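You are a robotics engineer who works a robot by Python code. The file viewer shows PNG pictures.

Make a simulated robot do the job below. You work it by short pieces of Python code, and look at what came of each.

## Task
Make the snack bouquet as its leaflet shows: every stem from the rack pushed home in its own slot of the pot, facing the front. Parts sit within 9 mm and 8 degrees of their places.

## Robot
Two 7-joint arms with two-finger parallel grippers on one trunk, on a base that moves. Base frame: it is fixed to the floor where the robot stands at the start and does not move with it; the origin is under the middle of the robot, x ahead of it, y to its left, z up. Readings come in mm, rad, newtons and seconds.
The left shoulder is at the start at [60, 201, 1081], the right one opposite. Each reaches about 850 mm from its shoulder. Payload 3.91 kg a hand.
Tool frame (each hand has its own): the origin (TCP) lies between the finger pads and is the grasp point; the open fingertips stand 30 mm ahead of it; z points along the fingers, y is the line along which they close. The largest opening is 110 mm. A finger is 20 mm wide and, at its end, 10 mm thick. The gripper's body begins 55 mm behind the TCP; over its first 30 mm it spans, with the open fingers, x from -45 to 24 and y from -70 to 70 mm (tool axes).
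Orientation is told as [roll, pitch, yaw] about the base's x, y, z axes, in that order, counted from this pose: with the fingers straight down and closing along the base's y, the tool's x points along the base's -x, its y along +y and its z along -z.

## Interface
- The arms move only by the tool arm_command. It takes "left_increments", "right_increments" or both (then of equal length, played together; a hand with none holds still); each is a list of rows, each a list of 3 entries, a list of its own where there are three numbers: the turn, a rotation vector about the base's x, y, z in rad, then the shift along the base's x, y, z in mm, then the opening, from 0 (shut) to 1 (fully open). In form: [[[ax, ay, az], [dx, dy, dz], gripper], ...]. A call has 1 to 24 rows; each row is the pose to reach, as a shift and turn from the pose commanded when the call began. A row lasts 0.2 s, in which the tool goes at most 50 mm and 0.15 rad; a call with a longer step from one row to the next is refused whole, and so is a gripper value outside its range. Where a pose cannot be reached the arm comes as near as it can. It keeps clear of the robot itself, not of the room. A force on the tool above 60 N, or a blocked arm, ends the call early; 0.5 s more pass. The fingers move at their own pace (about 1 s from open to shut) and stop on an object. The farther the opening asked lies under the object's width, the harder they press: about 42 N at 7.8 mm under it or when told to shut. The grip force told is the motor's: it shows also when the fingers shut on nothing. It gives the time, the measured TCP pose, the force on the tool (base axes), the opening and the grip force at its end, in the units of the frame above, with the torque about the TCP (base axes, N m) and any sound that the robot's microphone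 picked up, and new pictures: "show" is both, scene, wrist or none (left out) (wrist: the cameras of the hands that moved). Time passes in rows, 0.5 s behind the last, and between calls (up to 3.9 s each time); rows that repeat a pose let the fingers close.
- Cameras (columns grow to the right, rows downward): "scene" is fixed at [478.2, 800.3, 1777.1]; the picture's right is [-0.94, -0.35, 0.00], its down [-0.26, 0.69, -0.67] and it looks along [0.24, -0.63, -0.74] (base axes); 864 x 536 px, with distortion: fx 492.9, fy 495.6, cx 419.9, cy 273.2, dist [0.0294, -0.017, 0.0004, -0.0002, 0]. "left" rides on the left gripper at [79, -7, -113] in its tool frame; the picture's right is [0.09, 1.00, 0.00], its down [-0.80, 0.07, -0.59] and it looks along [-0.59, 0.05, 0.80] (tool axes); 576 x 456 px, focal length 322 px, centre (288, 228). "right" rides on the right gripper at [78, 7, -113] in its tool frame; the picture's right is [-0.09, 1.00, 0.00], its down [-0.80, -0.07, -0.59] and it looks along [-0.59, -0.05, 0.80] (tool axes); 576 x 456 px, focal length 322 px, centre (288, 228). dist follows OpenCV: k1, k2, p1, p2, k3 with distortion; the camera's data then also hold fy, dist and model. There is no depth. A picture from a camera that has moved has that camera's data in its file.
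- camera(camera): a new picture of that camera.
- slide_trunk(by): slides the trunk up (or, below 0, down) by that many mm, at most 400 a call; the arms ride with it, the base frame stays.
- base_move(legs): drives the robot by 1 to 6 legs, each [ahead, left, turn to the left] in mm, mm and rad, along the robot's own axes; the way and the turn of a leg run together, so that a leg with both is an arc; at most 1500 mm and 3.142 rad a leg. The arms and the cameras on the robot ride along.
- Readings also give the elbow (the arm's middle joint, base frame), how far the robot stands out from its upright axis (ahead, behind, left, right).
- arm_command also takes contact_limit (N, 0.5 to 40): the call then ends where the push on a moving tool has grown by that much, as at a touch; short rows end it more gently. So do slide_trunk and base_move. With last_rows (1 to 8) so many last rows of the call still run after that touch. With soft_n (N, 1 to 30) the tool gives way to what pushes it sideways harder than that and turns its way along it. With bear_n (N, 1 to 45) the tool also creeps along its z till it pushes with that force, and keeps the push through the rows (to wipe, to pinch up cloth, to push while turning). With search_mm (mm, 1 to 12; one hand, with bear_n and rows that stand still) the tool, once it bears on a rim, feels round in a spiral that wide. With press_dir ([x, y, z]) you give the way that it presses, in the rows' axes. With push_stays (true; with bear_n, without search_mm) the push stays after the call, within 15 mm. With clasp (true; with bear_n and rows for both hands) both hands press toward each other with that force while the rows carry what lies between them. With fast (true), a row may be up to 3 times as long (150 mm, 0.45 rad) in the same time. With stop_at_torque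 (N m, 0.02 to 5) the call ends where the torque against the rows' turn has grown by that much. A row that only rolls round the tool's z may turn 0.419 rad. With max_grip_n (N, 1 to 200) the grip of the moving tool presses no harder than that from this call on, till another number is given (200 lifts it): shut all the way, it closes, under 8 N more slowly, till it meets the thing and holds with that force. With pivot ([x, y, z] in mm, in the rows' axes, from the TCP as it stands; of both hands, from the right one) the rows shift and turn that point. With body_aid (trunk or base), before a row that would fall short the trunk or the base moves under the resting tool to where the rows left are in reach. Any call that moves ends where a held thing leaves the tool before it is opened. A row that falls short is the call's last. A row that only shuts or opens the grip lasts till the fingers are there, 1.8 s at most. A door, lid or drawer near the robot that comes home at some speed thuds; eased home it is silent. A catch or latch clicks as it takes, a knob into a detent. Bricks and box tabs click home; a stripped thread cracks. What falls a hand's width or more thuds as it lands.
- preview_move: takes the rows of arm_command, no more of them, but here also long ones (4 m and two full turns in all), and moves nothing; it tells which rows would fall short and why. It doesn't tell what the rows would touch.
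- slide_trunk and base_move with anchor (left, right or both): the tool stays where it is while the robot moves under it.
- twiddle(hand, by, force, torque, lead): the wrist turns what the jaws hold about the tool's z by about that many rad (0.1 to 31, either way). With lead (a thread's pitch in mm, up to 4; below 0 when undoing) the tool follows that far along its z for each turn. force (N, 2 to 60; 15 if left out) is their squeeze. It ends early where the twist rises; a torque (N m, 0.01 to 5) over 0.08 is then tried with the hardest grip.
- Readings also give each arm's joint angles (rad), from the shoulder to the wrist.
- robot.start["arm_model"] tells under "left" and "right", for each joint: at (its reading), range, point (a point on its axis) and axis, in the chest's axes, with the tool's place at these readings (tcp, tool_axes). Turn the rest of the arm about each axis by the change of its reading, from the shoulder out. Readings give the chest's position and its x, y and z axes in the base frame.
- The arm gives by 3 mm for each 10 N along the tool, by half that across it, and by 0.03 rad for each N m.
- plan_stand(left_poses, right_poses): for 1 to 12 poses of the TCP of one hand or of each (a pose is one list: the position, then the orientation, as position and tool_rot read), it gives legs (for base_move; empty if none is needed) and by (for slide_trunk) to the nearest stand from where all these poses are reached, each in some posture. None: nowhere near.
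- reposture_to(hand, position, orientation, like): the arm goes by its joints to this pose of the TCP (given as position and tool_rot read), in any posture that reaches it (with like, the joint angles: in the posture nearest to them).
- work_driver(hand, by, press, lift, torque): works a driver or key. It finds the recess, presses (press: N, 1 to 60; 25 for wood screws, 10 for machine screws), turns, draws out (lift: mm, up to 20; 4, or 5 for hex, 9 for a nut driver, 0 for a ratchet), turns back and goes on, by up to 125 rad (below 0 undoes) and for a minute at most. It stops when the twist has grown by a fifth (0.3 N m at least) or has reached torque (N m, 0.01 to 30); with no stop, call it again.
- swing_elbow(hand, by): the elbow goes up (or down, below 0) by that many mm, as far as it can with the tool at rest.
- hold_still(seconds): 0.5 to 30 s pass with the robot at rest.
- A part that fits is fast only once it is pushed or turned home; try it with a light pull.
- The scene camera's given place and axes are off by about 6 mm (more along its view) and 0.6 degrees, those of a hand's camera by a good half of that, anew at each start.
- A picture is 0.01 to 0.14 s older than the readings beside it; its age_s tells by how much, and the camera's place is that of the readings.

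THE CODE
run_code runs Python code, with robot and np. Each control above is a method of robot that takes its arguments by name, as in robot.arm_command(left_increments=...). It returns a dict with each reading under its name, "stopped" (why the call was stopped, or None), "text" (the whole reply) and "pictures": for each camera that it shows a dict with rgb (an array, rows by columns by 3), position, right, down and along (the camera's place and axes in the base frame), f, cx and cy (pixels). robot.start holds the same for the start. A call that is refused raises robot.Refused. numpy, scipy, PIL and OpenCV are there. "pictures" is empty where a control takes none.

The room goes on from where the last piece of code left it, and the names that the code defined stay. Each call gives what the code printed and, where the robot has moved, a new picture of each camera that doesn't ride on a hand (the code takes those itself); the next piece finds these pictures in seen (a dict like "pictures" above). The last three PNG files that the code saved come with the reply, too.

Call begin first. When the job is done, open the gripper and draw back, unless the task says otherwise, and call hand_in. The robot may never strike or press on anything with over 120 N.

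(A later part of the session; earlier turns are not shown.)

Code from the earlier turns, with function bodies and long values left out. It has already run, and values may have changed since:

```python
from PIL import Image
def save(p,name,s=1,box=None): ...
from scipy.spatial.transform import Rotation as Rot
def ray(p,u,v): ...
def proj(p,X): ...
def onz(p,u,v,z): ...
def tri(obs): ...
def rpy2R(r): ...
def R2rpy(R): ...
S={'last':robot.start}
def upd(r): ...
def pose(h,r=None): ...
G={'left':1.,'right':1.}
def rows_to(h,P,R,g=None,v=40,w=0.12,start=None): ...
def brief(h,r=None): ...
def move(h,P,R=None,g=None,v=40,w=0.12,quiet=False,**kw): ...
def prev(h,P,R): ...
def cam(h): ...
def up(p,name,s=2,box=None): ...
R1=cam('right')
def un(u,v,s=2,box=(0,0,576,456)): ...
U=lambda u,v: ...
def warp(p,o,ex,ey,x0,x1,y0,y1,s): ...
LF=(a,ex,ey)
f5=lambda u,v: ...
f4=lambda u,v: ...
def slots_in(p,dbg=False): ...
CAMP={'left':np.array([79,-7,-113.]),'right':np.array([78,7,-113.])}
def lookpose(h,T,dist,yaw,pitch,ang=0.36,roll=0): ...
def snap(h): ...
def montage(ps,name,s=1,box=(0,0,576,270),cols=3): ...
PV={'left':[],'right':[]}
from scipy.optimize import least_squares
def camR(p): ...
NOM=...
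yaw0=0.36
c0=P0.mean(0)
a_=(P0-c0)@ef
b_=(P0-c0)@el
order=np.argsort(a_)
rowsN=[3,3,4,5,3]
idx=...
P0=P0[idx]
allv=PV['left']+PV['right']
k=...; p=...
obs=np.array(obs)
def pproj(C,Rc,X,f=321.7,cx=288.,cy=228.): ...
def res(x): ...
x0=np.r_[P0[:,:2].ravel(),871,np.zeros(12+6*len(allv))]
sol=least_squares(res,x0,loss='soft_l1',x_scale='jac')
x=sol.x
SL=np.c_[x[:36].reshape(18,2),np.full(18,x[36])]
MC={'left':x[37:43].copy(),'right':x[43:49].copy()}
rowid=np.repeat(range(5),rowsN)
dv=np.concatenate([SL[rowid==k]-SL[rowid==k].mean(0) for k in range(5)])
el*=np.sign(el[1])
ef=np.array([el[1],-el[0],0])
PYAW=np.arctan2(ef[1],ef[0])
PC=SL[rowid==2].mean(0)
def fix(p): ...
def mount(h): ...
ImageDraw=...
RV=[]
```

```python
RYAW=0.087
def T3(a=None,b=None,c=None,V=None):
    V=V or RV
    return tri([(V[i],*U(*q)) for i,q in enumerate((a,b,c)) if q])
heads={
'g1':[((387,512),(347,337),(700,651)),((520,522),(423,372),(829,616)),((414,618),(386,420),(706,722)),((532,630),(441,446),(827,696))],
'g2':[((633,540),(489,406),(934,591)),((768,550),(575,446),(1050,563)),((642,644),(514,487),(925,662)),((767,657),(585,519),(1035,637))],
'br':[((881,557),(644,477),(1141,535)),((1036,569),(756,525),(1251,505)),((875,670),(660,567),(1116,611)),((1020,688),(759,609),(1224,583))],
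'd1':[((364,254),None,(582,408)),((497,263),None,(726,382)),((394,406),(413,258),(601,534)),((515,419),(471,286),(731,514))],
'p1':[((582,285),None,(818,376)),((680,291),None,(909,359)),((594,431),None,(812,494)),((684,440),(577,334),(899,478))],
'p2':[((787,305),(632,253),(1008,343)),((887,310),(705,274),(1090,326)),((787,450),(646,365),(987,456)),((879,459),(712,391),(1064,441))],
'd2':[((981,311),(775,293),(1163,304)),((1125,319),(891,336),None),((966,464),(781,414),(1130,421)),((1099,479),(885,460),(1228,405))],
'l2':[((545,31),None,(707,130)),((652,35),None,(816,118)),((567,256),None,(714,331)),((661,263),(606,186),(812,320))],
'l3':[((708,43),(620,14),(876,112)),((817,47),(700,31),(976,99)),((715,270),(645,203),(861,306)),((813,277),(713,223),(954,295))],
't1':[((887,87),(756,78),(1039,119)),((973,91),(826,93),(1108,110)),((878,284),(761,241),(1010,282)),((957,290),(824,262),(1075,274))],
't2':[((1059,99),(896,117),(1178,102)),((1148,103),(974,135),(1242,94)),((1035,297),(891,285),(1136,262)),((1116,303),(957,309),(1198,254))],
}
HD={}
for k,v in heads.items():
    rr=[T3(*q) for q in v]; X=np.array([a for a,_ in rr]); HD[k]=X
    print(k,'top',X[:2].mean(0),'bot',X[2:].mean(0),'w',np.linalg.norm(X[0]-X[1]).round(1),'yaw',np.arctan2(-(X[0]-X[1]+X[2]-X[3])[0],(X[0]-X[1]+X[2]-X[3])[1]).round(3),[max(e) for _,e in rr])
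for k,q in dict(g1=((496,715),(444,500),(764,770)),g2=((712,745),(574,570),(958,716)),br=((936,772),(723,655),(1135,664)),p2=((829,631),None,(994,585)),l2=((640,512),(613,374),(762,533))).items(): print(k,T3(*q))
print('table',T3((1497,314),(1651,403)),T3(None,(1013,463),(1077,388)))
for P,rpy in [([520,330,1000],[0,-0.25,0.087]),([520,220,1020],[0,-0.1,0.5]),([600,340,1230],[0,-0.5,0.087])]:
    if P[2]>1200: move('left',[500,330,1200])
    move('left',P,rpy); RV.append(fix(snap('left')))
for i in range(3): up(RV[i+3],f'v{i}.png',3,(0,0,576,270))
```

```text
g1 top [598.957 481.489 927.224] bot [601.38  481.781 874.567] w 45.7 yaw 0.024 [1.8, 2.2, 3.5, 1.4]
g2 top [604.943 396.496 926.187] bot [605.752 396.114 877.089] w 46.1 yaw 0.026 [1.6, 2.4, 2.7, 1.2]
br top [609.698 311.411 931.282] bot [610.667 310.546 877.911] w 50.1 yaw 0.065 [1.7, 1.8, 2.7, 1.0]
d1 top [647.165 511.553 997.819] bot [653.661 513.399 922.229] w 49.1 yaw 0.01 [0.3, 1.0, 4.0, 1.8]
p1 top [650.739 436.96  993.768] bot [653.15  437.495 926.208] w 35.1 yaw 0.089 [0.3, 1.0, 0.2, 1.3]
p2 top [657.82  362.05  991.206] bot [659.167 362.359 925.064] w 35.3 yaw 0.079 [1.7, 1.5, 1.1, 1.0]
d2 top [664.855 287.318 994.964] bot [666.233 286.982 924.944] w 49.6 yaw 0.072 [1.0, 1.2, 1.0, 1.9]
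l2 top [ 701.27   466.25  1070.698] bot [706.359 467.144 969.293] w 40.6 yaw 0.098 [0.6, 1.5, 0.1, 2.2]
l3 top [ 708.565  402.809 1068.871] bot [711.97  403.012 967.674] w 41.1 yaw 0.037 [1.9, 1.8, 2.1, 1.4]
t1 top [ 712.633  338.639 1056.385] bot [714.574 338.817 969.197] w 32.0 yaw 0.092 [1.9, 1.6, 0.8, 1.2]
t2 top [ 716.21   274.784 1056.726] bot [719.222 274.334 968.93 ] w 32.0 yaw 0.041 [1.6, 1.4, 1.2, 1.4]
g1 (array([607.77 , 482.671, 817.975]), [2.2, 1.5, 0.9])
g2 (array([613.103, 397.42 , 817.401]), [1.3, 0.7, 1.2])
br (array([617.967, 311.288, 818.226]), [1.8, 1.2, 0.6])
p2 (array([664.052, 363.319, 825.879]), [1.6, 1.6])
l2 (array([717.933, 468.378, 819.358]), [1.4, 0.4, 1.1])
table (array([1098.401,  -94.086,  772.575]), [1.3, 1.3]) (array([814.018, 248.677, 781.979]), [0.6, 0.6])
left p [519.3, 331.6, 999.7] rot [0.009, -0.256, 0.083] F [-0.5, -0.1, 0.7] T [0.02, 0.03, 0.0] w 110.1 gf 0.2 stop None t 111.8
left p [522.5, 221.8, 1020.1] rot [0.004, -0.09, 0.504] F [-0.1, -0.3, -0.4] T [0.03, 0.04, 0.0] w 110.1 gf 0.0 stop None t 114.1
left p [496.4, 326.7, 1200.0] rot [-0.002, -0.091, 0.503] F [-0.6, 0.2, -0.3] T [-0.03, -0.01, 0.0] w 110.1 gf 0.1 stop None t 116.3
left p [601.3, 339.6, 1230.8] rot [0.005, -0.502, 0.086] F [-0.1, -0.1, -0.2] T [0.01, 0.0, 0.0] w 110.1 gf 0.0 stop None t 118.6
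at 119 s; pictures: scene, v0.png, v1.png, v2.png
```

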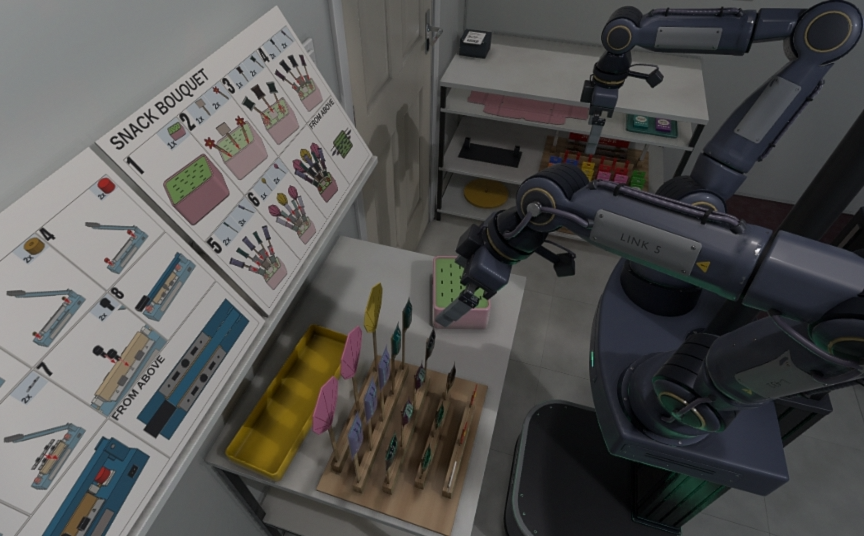

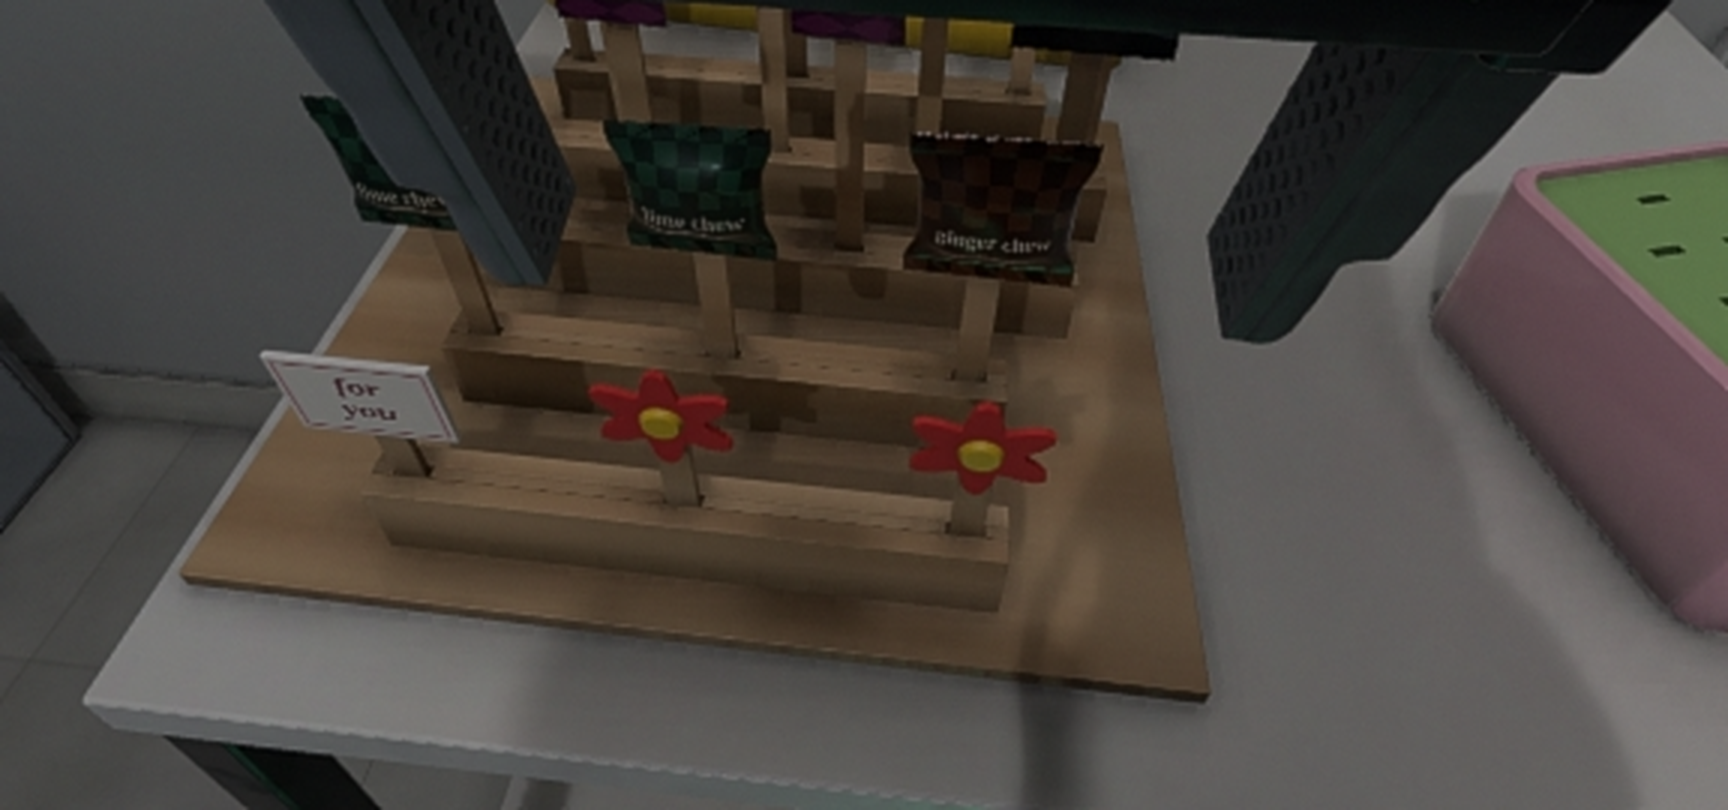

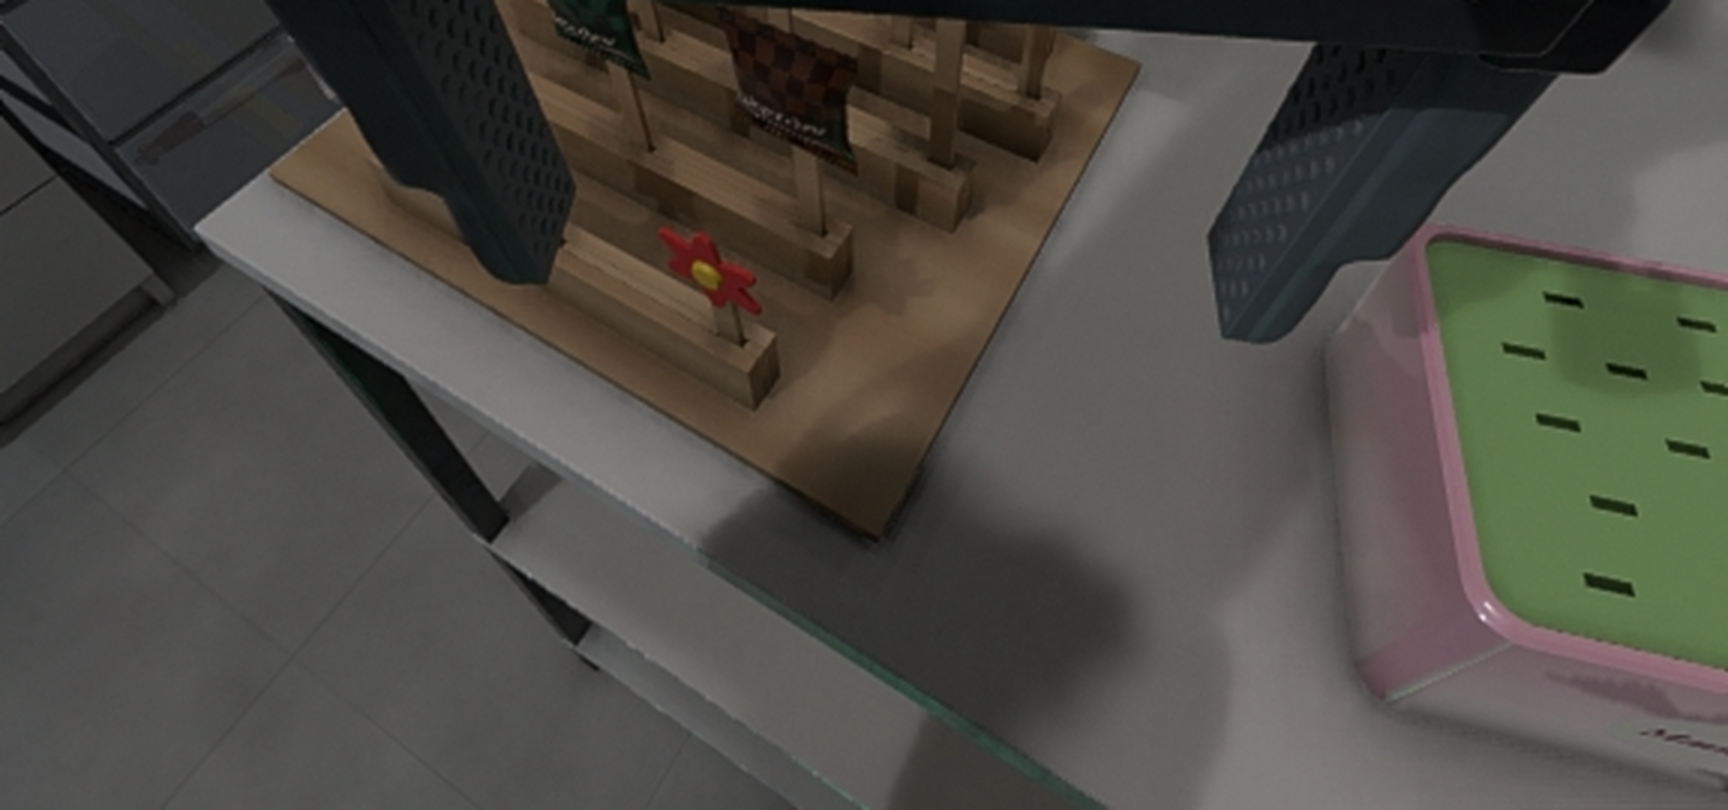

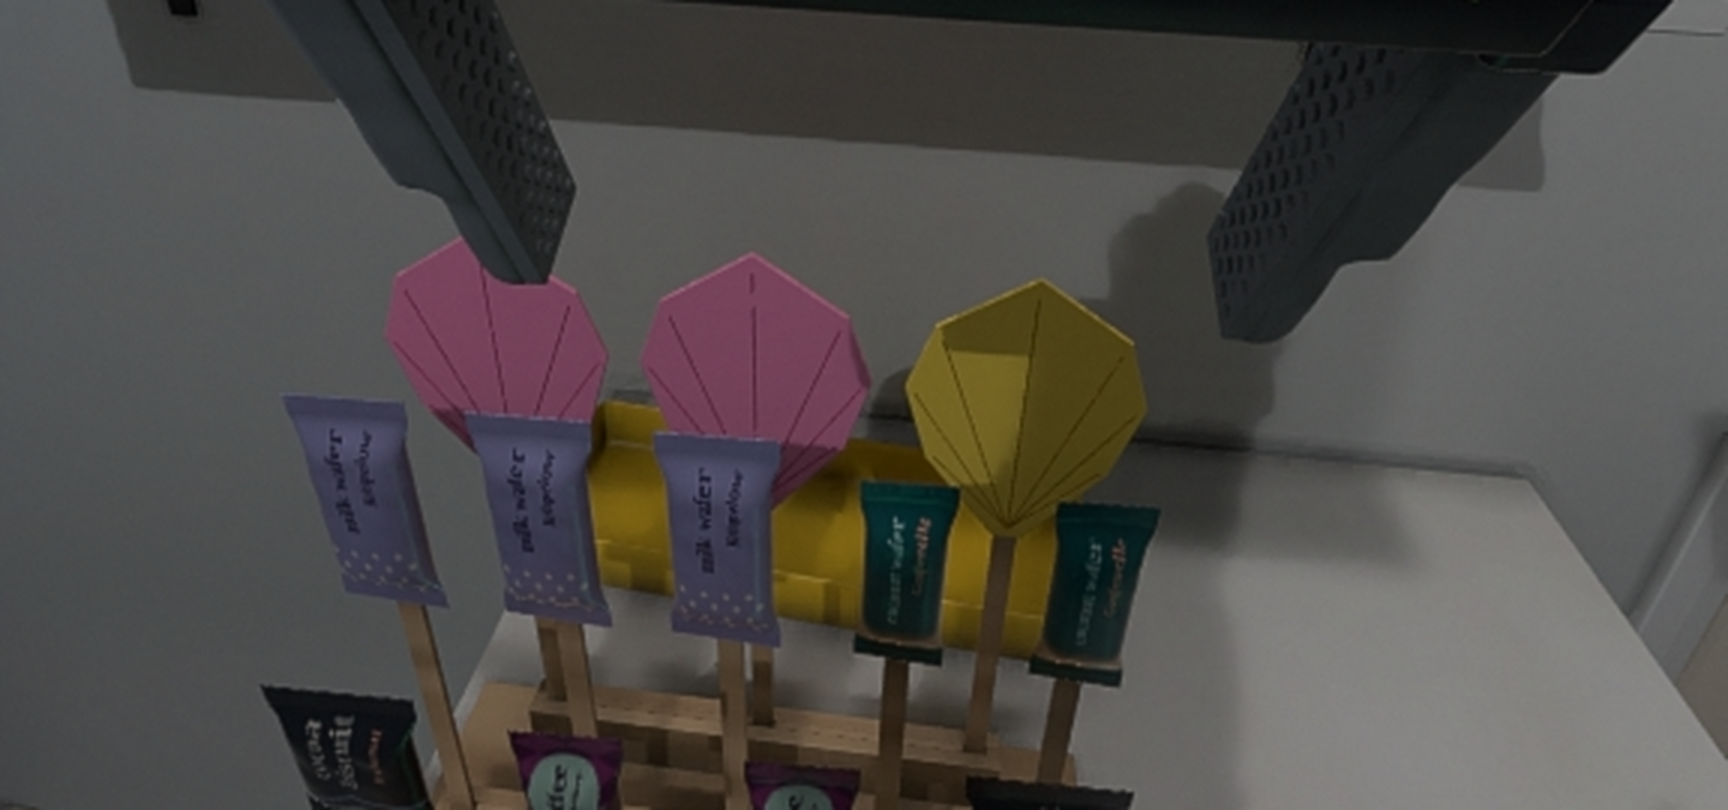

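```python
def TT(*o): return tri([(RV[i],*U(u,v)) for i,u,v in o])
print('f2 c',TT((3,981,456),(4,707,274),(1,626,716),(2,1239,744)))
print('f2 top',TT((3,988,403),(4,700,232),(1,621,679),(2,1250,709)))
print('f1 c',TT((3,660,424),(1,457,613),(2,1034,806)))
print('f1 top',TT((3,655,370),(0,658,773),(2,1040,775)))
print('card TL',TT((3,260,354),(1,274,491),(0,322,753)),'TR',TT((3,426,368),(1,349,532),(0,463,767)),'BR',TT((3,458,443),(1,366,579)))
print('f2 base',TT((3,966,533),(4,728,337),(1,646,772)),'f1 base',TT((3,683,503),(1,488,672)),'card base',TT((3,412,473),(1,347,584)))
print('board',TT((3,1210,692),(4,880,535)),TT((3,181,572),(4,270,173),(1,222,602)),TT((3,1117,123),(4,1140,65),(1,1013,463)))
print('table',TT((3,84,699),(4,195,228),(1,143,664)))
print('y leaf', TT((5,906,385),(1,846,47),(0,924,63),(2,1003,75)),TT((5,1147,406),(1,1037,92),(0,1137,73),(2,1178,48)),TT((5,1003,537),(0,1010,220)))
print('p2 leaf', TT((5,641,366),(0,688,50),(2,778,91)),TT((5,871,384),(1,821,41),(0,892,60),(2,974,68)))
print('p1 leaf', TT((5,608,355),(0,660,43),(2,746,97)),TT((5,386,333),(2,531,80)))
print('l1', TT((5,406,403),(2,639,137)),TT((5,448,606),(2,659,345)),TT((5,342,593),(2,551,358),(0,421,240)))
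def onx(p,u,v,X0,n=np.array([np.cos(.06),np.sin(.06),0])):
    o,w=ray(p,u,v); return o+w*((X0-o)@n)/(w@n)
X0=TT((5,871,384),(1,821,41),(0,892,60),(2,974,68))[0]
print(onx(RV[5],*U(752,253),X0),onx(RV[5],*U(1042,279),X0))
print('base row5',onz(RV[3],*U(580,58),818),onz(RV[3],*U(797,76),818),onz(RV[3],*U(1019,94),818))
YW=0.06+np.pi/2
move('left',[620,330,1230],[0,0,YW])
move('left',[630,260,1160],[0,-0.2,YW]);RV.append(fix(snap('left')))
move('left',[630,260,1230],[0,-0.2,YW])
move('left',[740,250,1230],[0,-0.2,YW]);RV.append(fix(snap('left')))
print(S['last']['text'])
for i in range(2): up(RV[i+6],f'v{i}.png',3,(0,0,576,270))
```

```text
f2 c (array([557.846, 308.092, 867.722]), [0.3, 1.4, 0.4, 1.4])
f2 top (array([558.907, 308.58 , 889.58 ]), [0.2, 1.2, 0.1, 1.2])
f1 c (array([552.011, 392.895, 868.667]), [0.7, 0.6, 0.4])
f1 top (array([552.277, 393.42 , 891.602]), [1.1, 1.2, 1.0])
card TL (array([547.414, 502.643, 877.651]), [1.1, 1.9, 0.8]) TR (array([552.592, 458.379, 875.425]), [0.8, 2.0, 1.2]) BR (array([551.682, 457.79 , 841.734]), [0.5, 0.5])
f2 base (array([563.05 , 308.445, 819.466]), [0.3, 1.6, 1.5]) f1 base (array([559.368, 395.007, 814.692]), [0.5, 0.5]) card base (array([551.518, 478.49 , 821.021]), [0.0, 0.0])
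board (array([545.867, 232.084, 785.189]), [0.9, 0.9]) (array([525.687, 554.402, 782.1  ]), [1.0, 0.6, 1.5]) (array([811.76 , 248.789, 787.317]), [0.6, 0.9, 1.5])
table (array([489.571, 561.592, 774.666]), [0.8, 0.8, 1.5])
y leaf (array([ 771.826,  347.109, 1046.655]), [1.8, 0.4, 1.4, 2.9]) (array([ 777.017,  255.91 , 1049.454]), [0.9, 0.9, 1.1, 1.1]) (array([775.374, 303.208, 974.372]), [0.0, 0.0])
p2 leaf (array([ 764.385,  451.897, 1046.989]), [0.7, 0.8, 0.7]) (array([ 771.662,  360.797, 1047.387]), [0.1, 1.6, 1.3, 0.9])
p1 leaf (array([ 765.658,  465.859, 1047.363]), [1.1, 0.9, 1.8]) (array([ 748.754,  548.307, 1064.341]), [4.8, 4.8])
l1 (array([ 706.383,  510.869, 1065.948]), [0.7, 0.7]) (array([706.32 , 511.053, 966.238]), [1.4, 1.4]) (array([701.718, 552.437, 970.454]), [0.8, 1.1, 0.8])
[ 768.9    406.772 1102.179] [ 775.23   301.403 1101.86 ]
base row5 [775.049 516.187 818.   ] [780.411 408.129 818.   ] [786.031 301.535 818.   ]
left p [621.2, 332.1, 1230.7] rot [0.001, 0.002, 1.633] F [-0.4, 1.0, 0.1] T [-0.01, 0.01, 0.0] w 110.1 gf 0.0 stop None t 122.4
left p [631.0, 259.9, 1160.9] rot [-0.003, -0.205, 1.63] F [-0.5, 0.4, -0.8] T [-0.02, 0.03, 0.0] w 110.1 gf 0.1 stop None t 124.2
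left p [628.3, 260.2, 1229.3] rot [0.003, -0.199, 1.627] F [-0.3, 0.5, 0.1] T [-0.04, 0.02, 0.0] w 110.1 gf 0.1 stop None t 125.6
left p [736.7, 251.4, 1227.1] rot [0.002, -0.201, 1.629] F [1.0, -0.4, -0.4] T [0.0, 0.02, 0.0] w 110.1 gf 0.0 stop None t 126.6
clock: 127.1
left_position: [737.8, 251.2, 1229.3]
left_tool_rot: [-0.006, -0.196, 1.633]
left_force: [0.3, 0.3, 0.3]
left_mean force: [-0.09, 0.28, 0.05]
left_ft_torque: [-0.01, 0.01, 0.0]
left_width: 110.1
left_finger_force: 0.1
left_joint angles: [-0.565, 0.801, -0.318, 0.801, -0.297, 1.728, 1.841]
left_elbow: [434.6, 285.8, 1397.2]
right_position: [480.9, -249.2, 1179.2]
right_tool_rot: [-0.002, 0.002, 0.089]
right_force: [0.9, -0.3, -0.3]
right_mean force: [-0.01, 0.37, 0.03]
right_ft_torque: [0.0, -0.01, -0.01]
right_width: 110.1
right_finger_force: 0.0
right_joint angles: [-0.129, -0.312, -0.354, 1.944, -0.457, 1.428, -0.164]
right_elbow: [170.1, -226.4, 1429.2]
trunk travel left (down, up): [-575.0, 15.0]
robot x, y, heading: [186.4, 101.4, 0.091]
stands out: [633.0, 287.0, 296.0, 446.0]
chest position: [186.9, 100.8, 1131.6]
chest axes: [[0.9962, 0.0867, -0.0014], [-0.0867, 0.9962, 0.0008], [0.0015, -0.0007, 1.0]]
at 127 s; pictures: scene, v0.png, v1.png
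```

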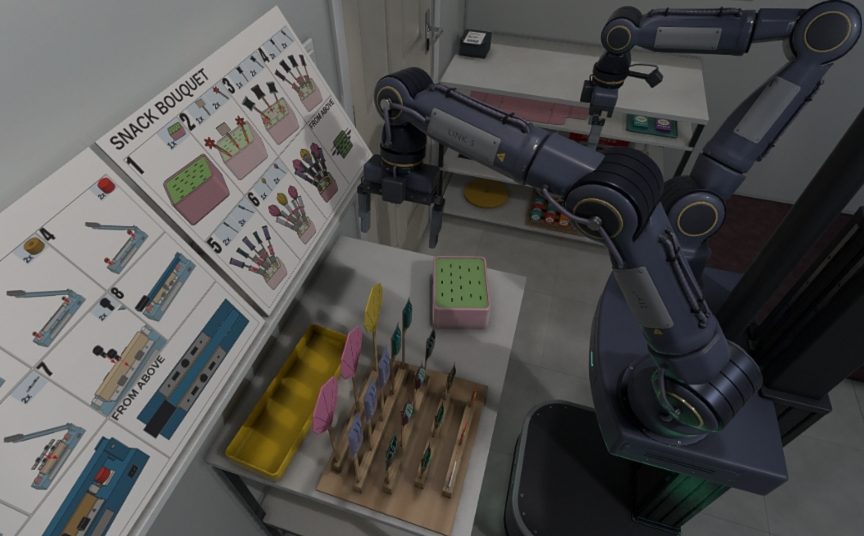

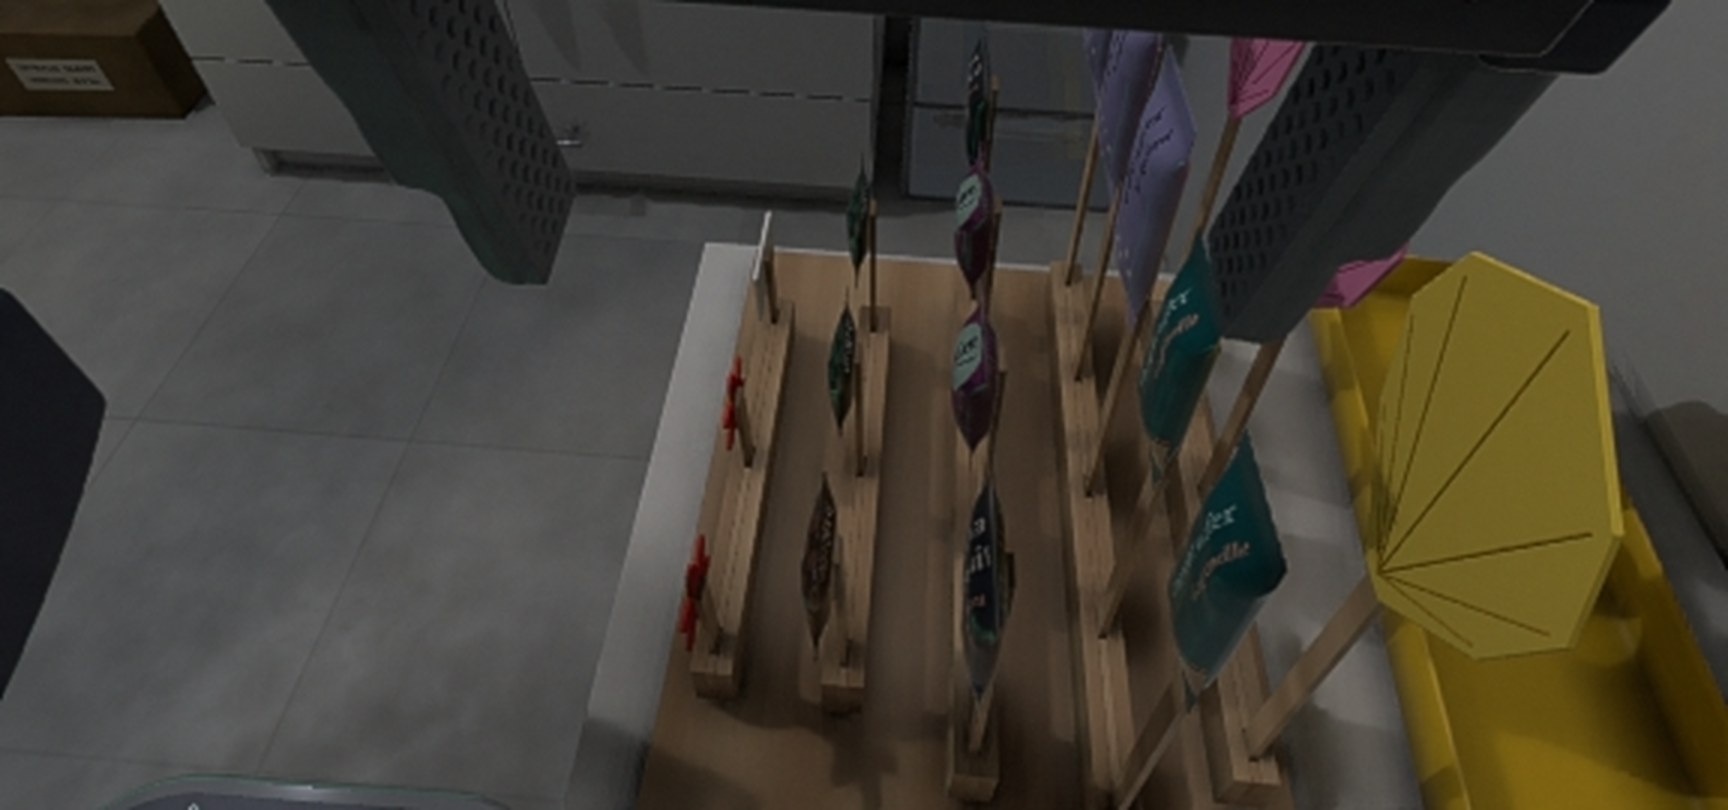

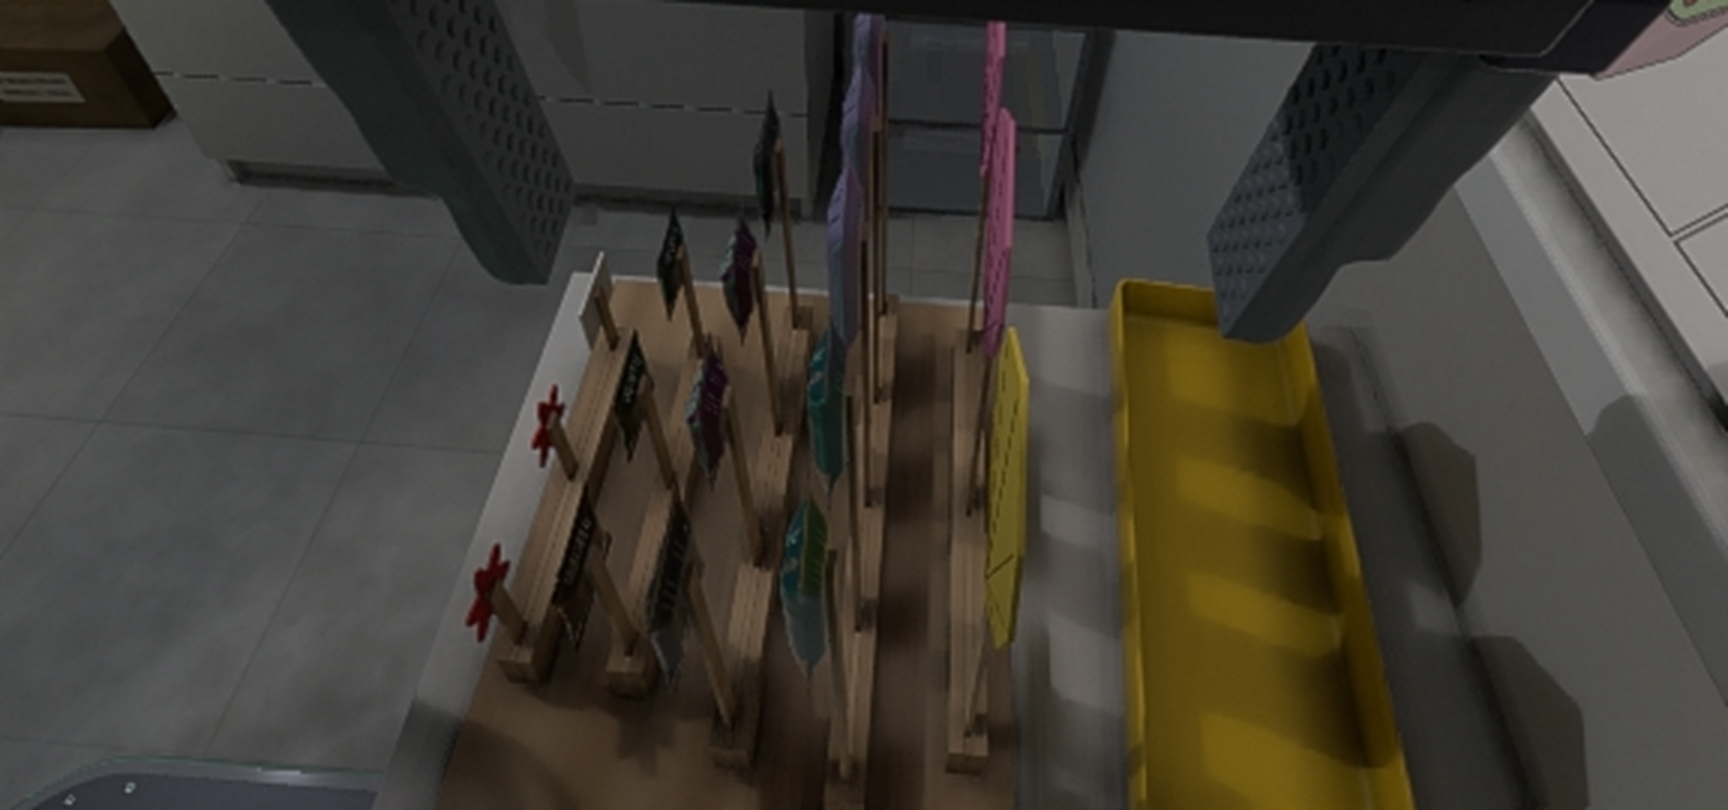

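```python
move('left',[600,200,1230],[0,0,YW])
move('left',[560,150,1080],[0,0,np.pi/2],g=0.3)
prev('right',[560,-70,1190],[0,-0.95,np.pi/2])
move('right',[540,-200,1190],[0,-0.3,np.pi/2])
move('right',[560,-70,1220],[0,-0.95,np.pi/2])
GA=fix(snap('right')); LA=pose('left'); up(GA,'r.png',3,(0,0,576,270))
```

```text
left p [600.6, 199.3, 1230.7] rot [0.001, -0.006, 1.632] F [0.0, 0.1, 0.2] T [-0.01, -0.02, 0.0] w 110.1 gf 0.0 stop None t 128.3
left p [560.5, 150.4, 1079.4] rot [0.004, 0.005, 1.566] F [1.1, -0.7, 0.1] T [0.04, 0.01, -0.01] w 33.3 gf 0.0 stop None t 129.9
every row is in reach
right p [539.9, -200.8, 1190.4] rot [0.005, -0.303, 1.566] F [-0.1, 0.7, -0.1] T [0.02, 0.0, -0.03] w 110.1 gf 0.0 stop None t 133.6
right p [560.5, -69.4, 1219.9] rot [-0.002, -0.95, 1.572] F [-0.3, 0.6, -0.2] T [-0.03, -0.03, 0.01] w 110.1 gf 0.1 stop None t 135.2
at 136 s; pictures: scene, r.png
```

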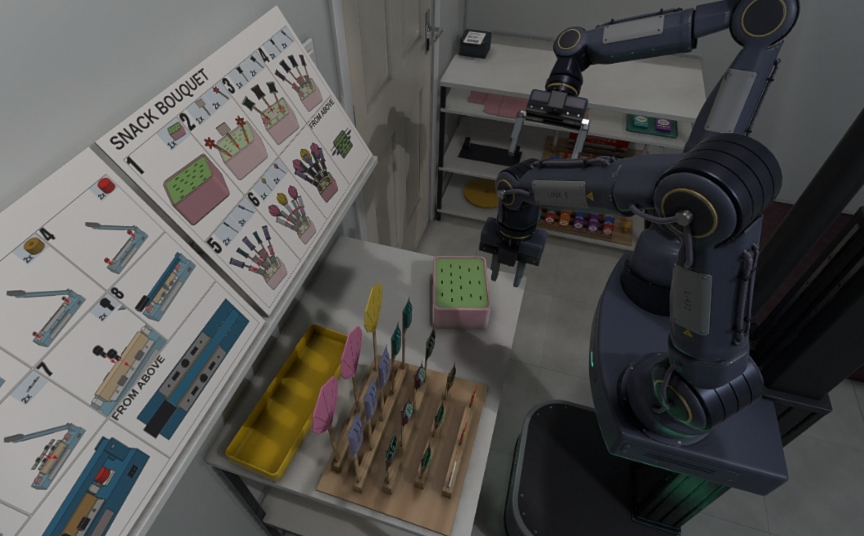

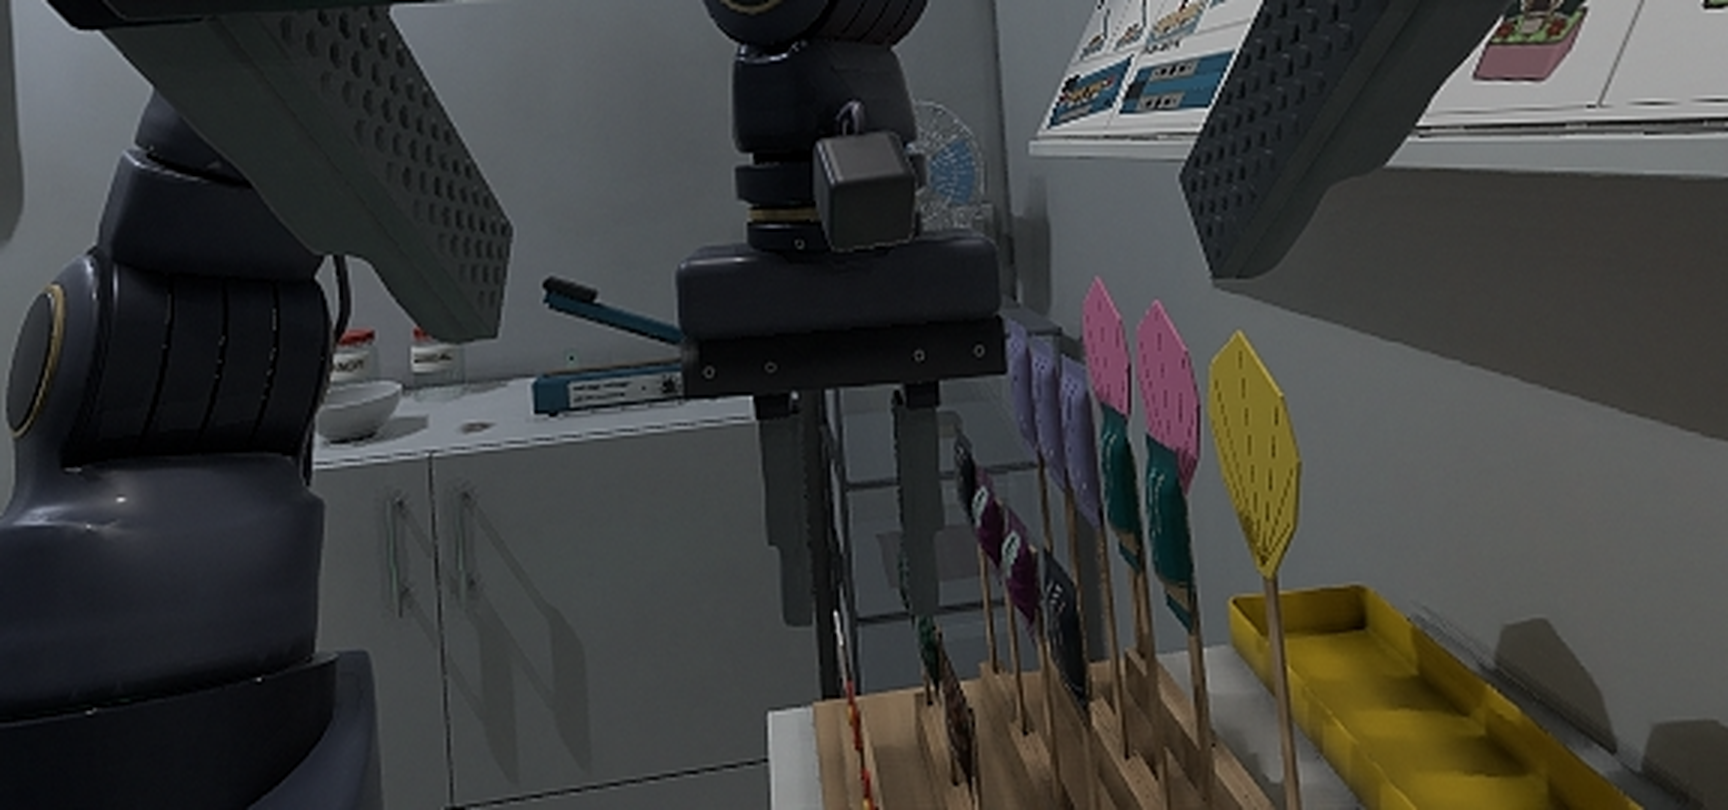

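```python
def intool(p,u,v,xt,hp):
    o,w=ray(p,u,v); o=hp[1].T@(o-hp[0]); w=hp[1].T@w; return o+w*(xt-o[0])/w[0]
for nm,q,xt in [('body',(683,398),24),('body',(1006,373),24),('body',(679,275),27),('body',(998,245),27),('fing',(783,626),10),('fing',(812,624),10),('fing',(768,545),10),('fing',(760,420),10),('fing',(755,396),10),('fing',(940,530),10),('fing',(940,400),10),('fing',(900,420),10),('wrist',(736,180),0),('wrist',(925,170),0),('cam',(828,252),95),('cam',(915,240),95),('cam',(815,145),90)]:
    print(nm,intool(GA,*U(*q),xt,LA))
# ledge: top front edge in GA, seen also in L3 / L1
a,ex,ey=LF
for q in [(1030,143),(1400,135),(1728,130),(1030,155),(1400,165),(1728,175)]:
    o,w=ray(GA,*U(*q)); n=np.array([np.cos(.075),np.sin(.075),0])
    print(q,[ (o+w*((np.array([x_,370,0])-o)@n)/(w@n)).round() for x_ in (830,850)])
R1f=fix(dict(R1,hand='right'))
for q in [(478,640),(478,665),(0,690),(0,716)]:
    o,w=ray(R1f,*un(*q)); print(q,[ (o+w*((np.array([x_,370,0])-o)@n)/(w@n)).round() for x_ in (830,850)])
```

```text
body [ 24.     55.974 -55.67 ]
body [ 24.    -53.83  -55.177]
body [ 27.     54.168 -97.296]
body [ 27.    -53.684 -99.291]
fing [10.    28.626 29.997]
fing [10.    18.464 30.25 ]
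fing [10.    31.956  1.438]
fing [ 10.     31.821 -42.304]
fing [ 10.     33.006 -50.824]
fing [ 10.    -28.869   1.6  ]
fing [ 10.    -32.114 -44.062]
fing [ 10.    -17.418 -38.203]
wrist [   0.      35.43  -126.759]
wrist [   0.     -33.655 -125.518]
cam [  95.       4.403 -108.811]
cam [  95.     -19.031 -110.271]
cam [  90.       5.913 -137.49 ]
(1030, 143) [array([ 793.,  856., 1199.]), array([ 808.,  922., 1198.])]
(1400, 135) [array([ 839.,  254., 1202.]), array([ 857.,  282., 1201.])]
(1728, 130) [array([ 850.,   97., 1202.]), array([ 869.,  116., 1201.])]
(1030, 155) [array([ 793.,  859., 1186.]), array([ 808.,  926., 1184.])]
(1400, 165) [array([ 839.,  256., 1187.]), array([ 856.,  284., 1185.])]
(1728, 175) [array([ 850.,   98., 1187.]), array([ 869.,  117., 1185.])]
(478, 640) [array([ 854.,   53., 1205.]), array([ 874.,   55., 1201.])]
(478, 665) [array([ 854.,   54., 1189.]), array([ 874.,   56., 1184.])]
(0, 690) [array([ 833.,  332., 1205.]), array([ 852.,  348., 1201.])]
(0, 716) [array([ 833.,  333., 1190.]), array([ 852.,  348., 1185.])]
at 136 s; pictures: none, as the robot has not moved
```

```python
RYAW=0.0627; rn=np.array([np.cos(RYAW),np.sin(RYAW),0]); rl=np.array([-np.sin(RYAW),np.cos(RYAW),0]); ez=np.array([0,0,1.])
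def RK(a,b,z): return rn*a+rl*b+ez*z
def Rrack(phi=0.0):  # tool top leans toward the robot by phi
    return Rot.from_rotvec(-rl*phi).as_matrix()@rpy2R([0,0,RYAW+np.pi/2])
print(Rrack(0.1)[:,2])
move('right',[540,-220,1200],[0,-0.7,1.3])
Pobs,Robs=lookpose('right',PC+[0,0,20],390,PYAW+0.8,-0.75)
print(Pobs); prev('right',Pobs,Robs)
move('right',Pobs,Robs)
move('left',RK(578.5,445,1080),Rrack(0.02),g=0.27)
move('left',RK(578.5,445,930),Rrack(0.02))
def overlay(p,X,name,s=4,box=None,segs=(),rot=True,cols=None):
    box=box or (0,0,576,270)
    im=Image.fromarray(p['rgb']).crop(box); im=im.resize((int(im.width*s),int(im.height*s)),Image.BICUBIC); d=ImageDraw.Draw(im)
    f=lambda X:(proj(p,X)+.5-np.array(box[:2]))*s
    if len(X):
        for u,v in f(X): d.ellipse([u-3,v-3,u+3,v+3],outline='cyan')
    for A,B_ in segs:
        q=f([A,B_]); d.line([tuple(q[0]),tuple(q[1])],fill='cyan')
    if rot: im=im.rotate(180)
    if name: im.save(name)
    return im
p=fix(snap('left'))
overlay(p,[RK(578.5,445+s_*23.5,z_) for s_ in(-1,1) for z_ in (876.5,842)]+[RK(581.5,443.5,818),RK(627,443.5-23,927),RK(627,443.5+23,927)],'l.png',5,(180,60,440,250))
q=fix(snap('right')); overlay(q,SL,'r.png',3)
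```

```text
[ 0.1    0.006 -0.995]
right p [539.1, -220.7, 1199.7] rot [-0.004, -0.7, 1.305] F [0.1, 0.5, 0.7] T [-0.01, 0.0, 0.01] w 110.1 gf 0.0 stop None t 137.1
[ 602.74  -177.868 1021.129]
every row is in reach
right p [605.6, -178.4, 1022.3] rot [0.002, -0.754, 1.158] F [0.7, 0.3, 0.2] T [0.0, 0.0, 0.0] w 110.1 gf 0.0 stop None t 139.0
left p [551.2, 479.6, 1076.2] rot [-0.024, -0.001, 1.637] F [-0.8, 0.2, -0.8] T [0.0, 0.0, -0.03] w 29.2 gf 0.0 stop None t 141.8
left p [547.9, 479.0, 931.0] rot [-0.021, 0.0, 1.636] F [-0.4, 0.2, -0.2] T [0.02, 0.0, -0.01] w 29.2 gf 0.0 stop None t 143.2
at 144 s; pictures: scene, l.png, r.png
```

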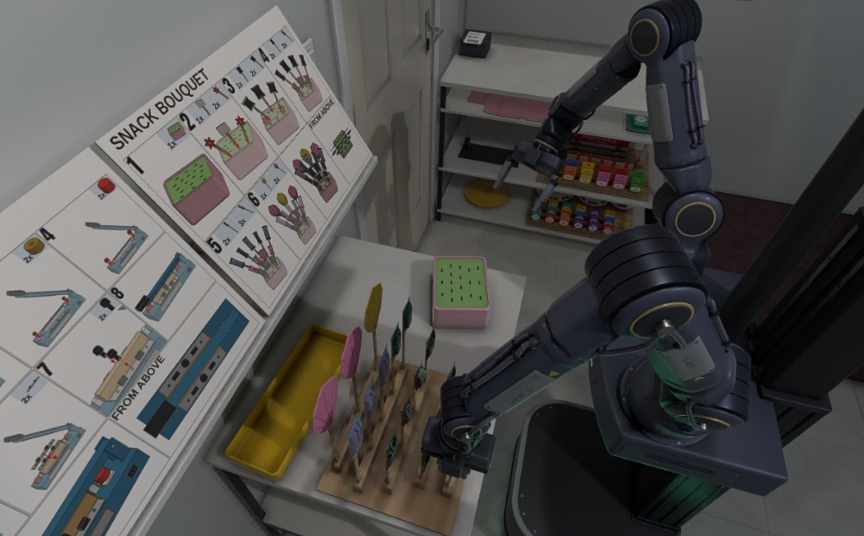

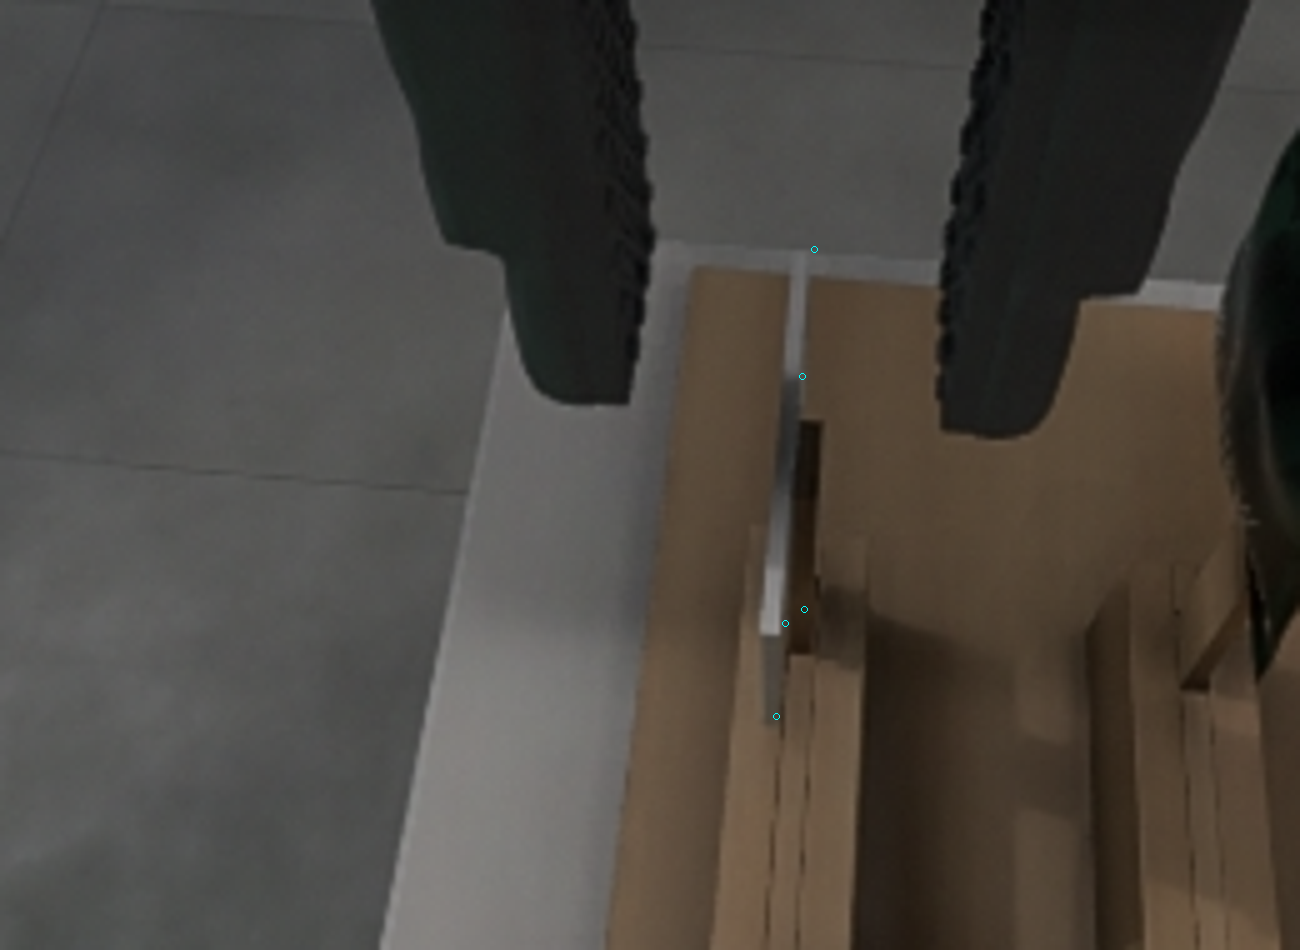

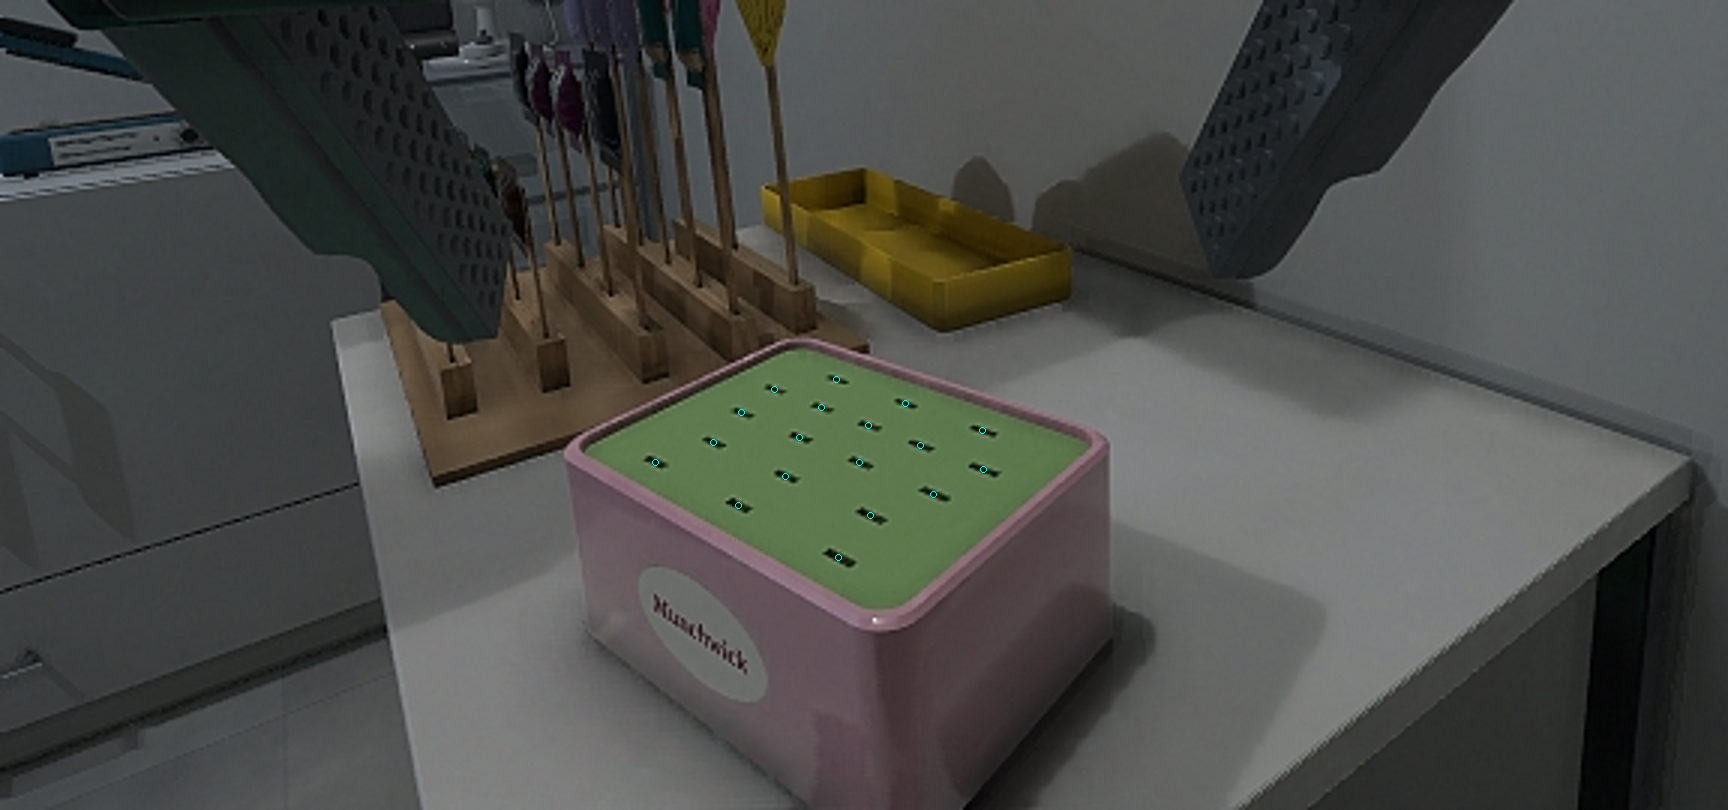

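```python
def rel(h,d=(0,0,0),rv=(0,0,0),g=None,v=20,w=0.08,hold=0,quiet=False,**kw):
    if g is not None: G[h]=g
    d=np.array(d,float);rv=np.array(rv,float)
    n=int(max(1,np.ceil(np.linalg.norm(d)/v),np.ceil(np.linalg.norm(rv)/w)))
    rows=[[(rv*k/n).tolist(),(d*k/n).tolist(),float(G[h])] for k in range(1,n+1)]
    rows+= [rows[-1]]*hold
    r=upd(robot.arm_command(**{h+'_increments':rows},**kw))
    if not quiet or r['stopped']: 
        brief(h)
        for l in r['text'].split('\n'):
            if any(k in l for k in ('sound','heard','mean','short','sank','felt','slid','search')) and not l.startswith('right'): print('   ',l)
    return r
move('left',RK(578.3,444.5,878),Rrack(0.02),v=10,contact_limit=4)
rel('left',g=0,hold=5,max_grip_n=25)
GP=pose('left')
rel('left',[0,0,10],v=5,hold=2)
rel('left',[0,0,40],v=10,hold=2)
p=fix(snap('left')); overlay(p,[],'l.png',5,(180,60,440,250))
```

```text
left p [551.0, 480.3, 879.0] rot [-0.02, 0.001, 1.634] F [0.0, -0.2, -0.8] T [-0.05, 0.02, -0.02] w 29.2 gf 0.1 stop None t 146.7
left p [550.9, 480.9, 879.6] rot [-0.019, 0.005, 1.634] F [1.9, -1.6, 2.1] T [-0.1, -0.07, -0.01] w 4.0 gf 25.8 stop None t 149.3
    left_mean force: [0.74, -0.3, 0.99]
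left p [550.8, 479.8, 888.6] rot [-0.023, 0.001, 1.634] F [1.3, 0.7, 0.4] T [0.01, -0.06, -0.01] w 4.0 gf 25.8 stop None t 150.3
    left_mean force: [2.47, -0.06, -1.25]
left p [552.2, 479.1, 928.2] rot [-0.018, 0.002, 1.633] F [-0.2, -0.2, 0.1] T [0.01, 0.03, -0.02] w 4.0 gf 25.9 stop None t 151.6
    left_mean force: [-0.63, -0.07, -0.31]
at 152 s; pictures: scene, l.png
```

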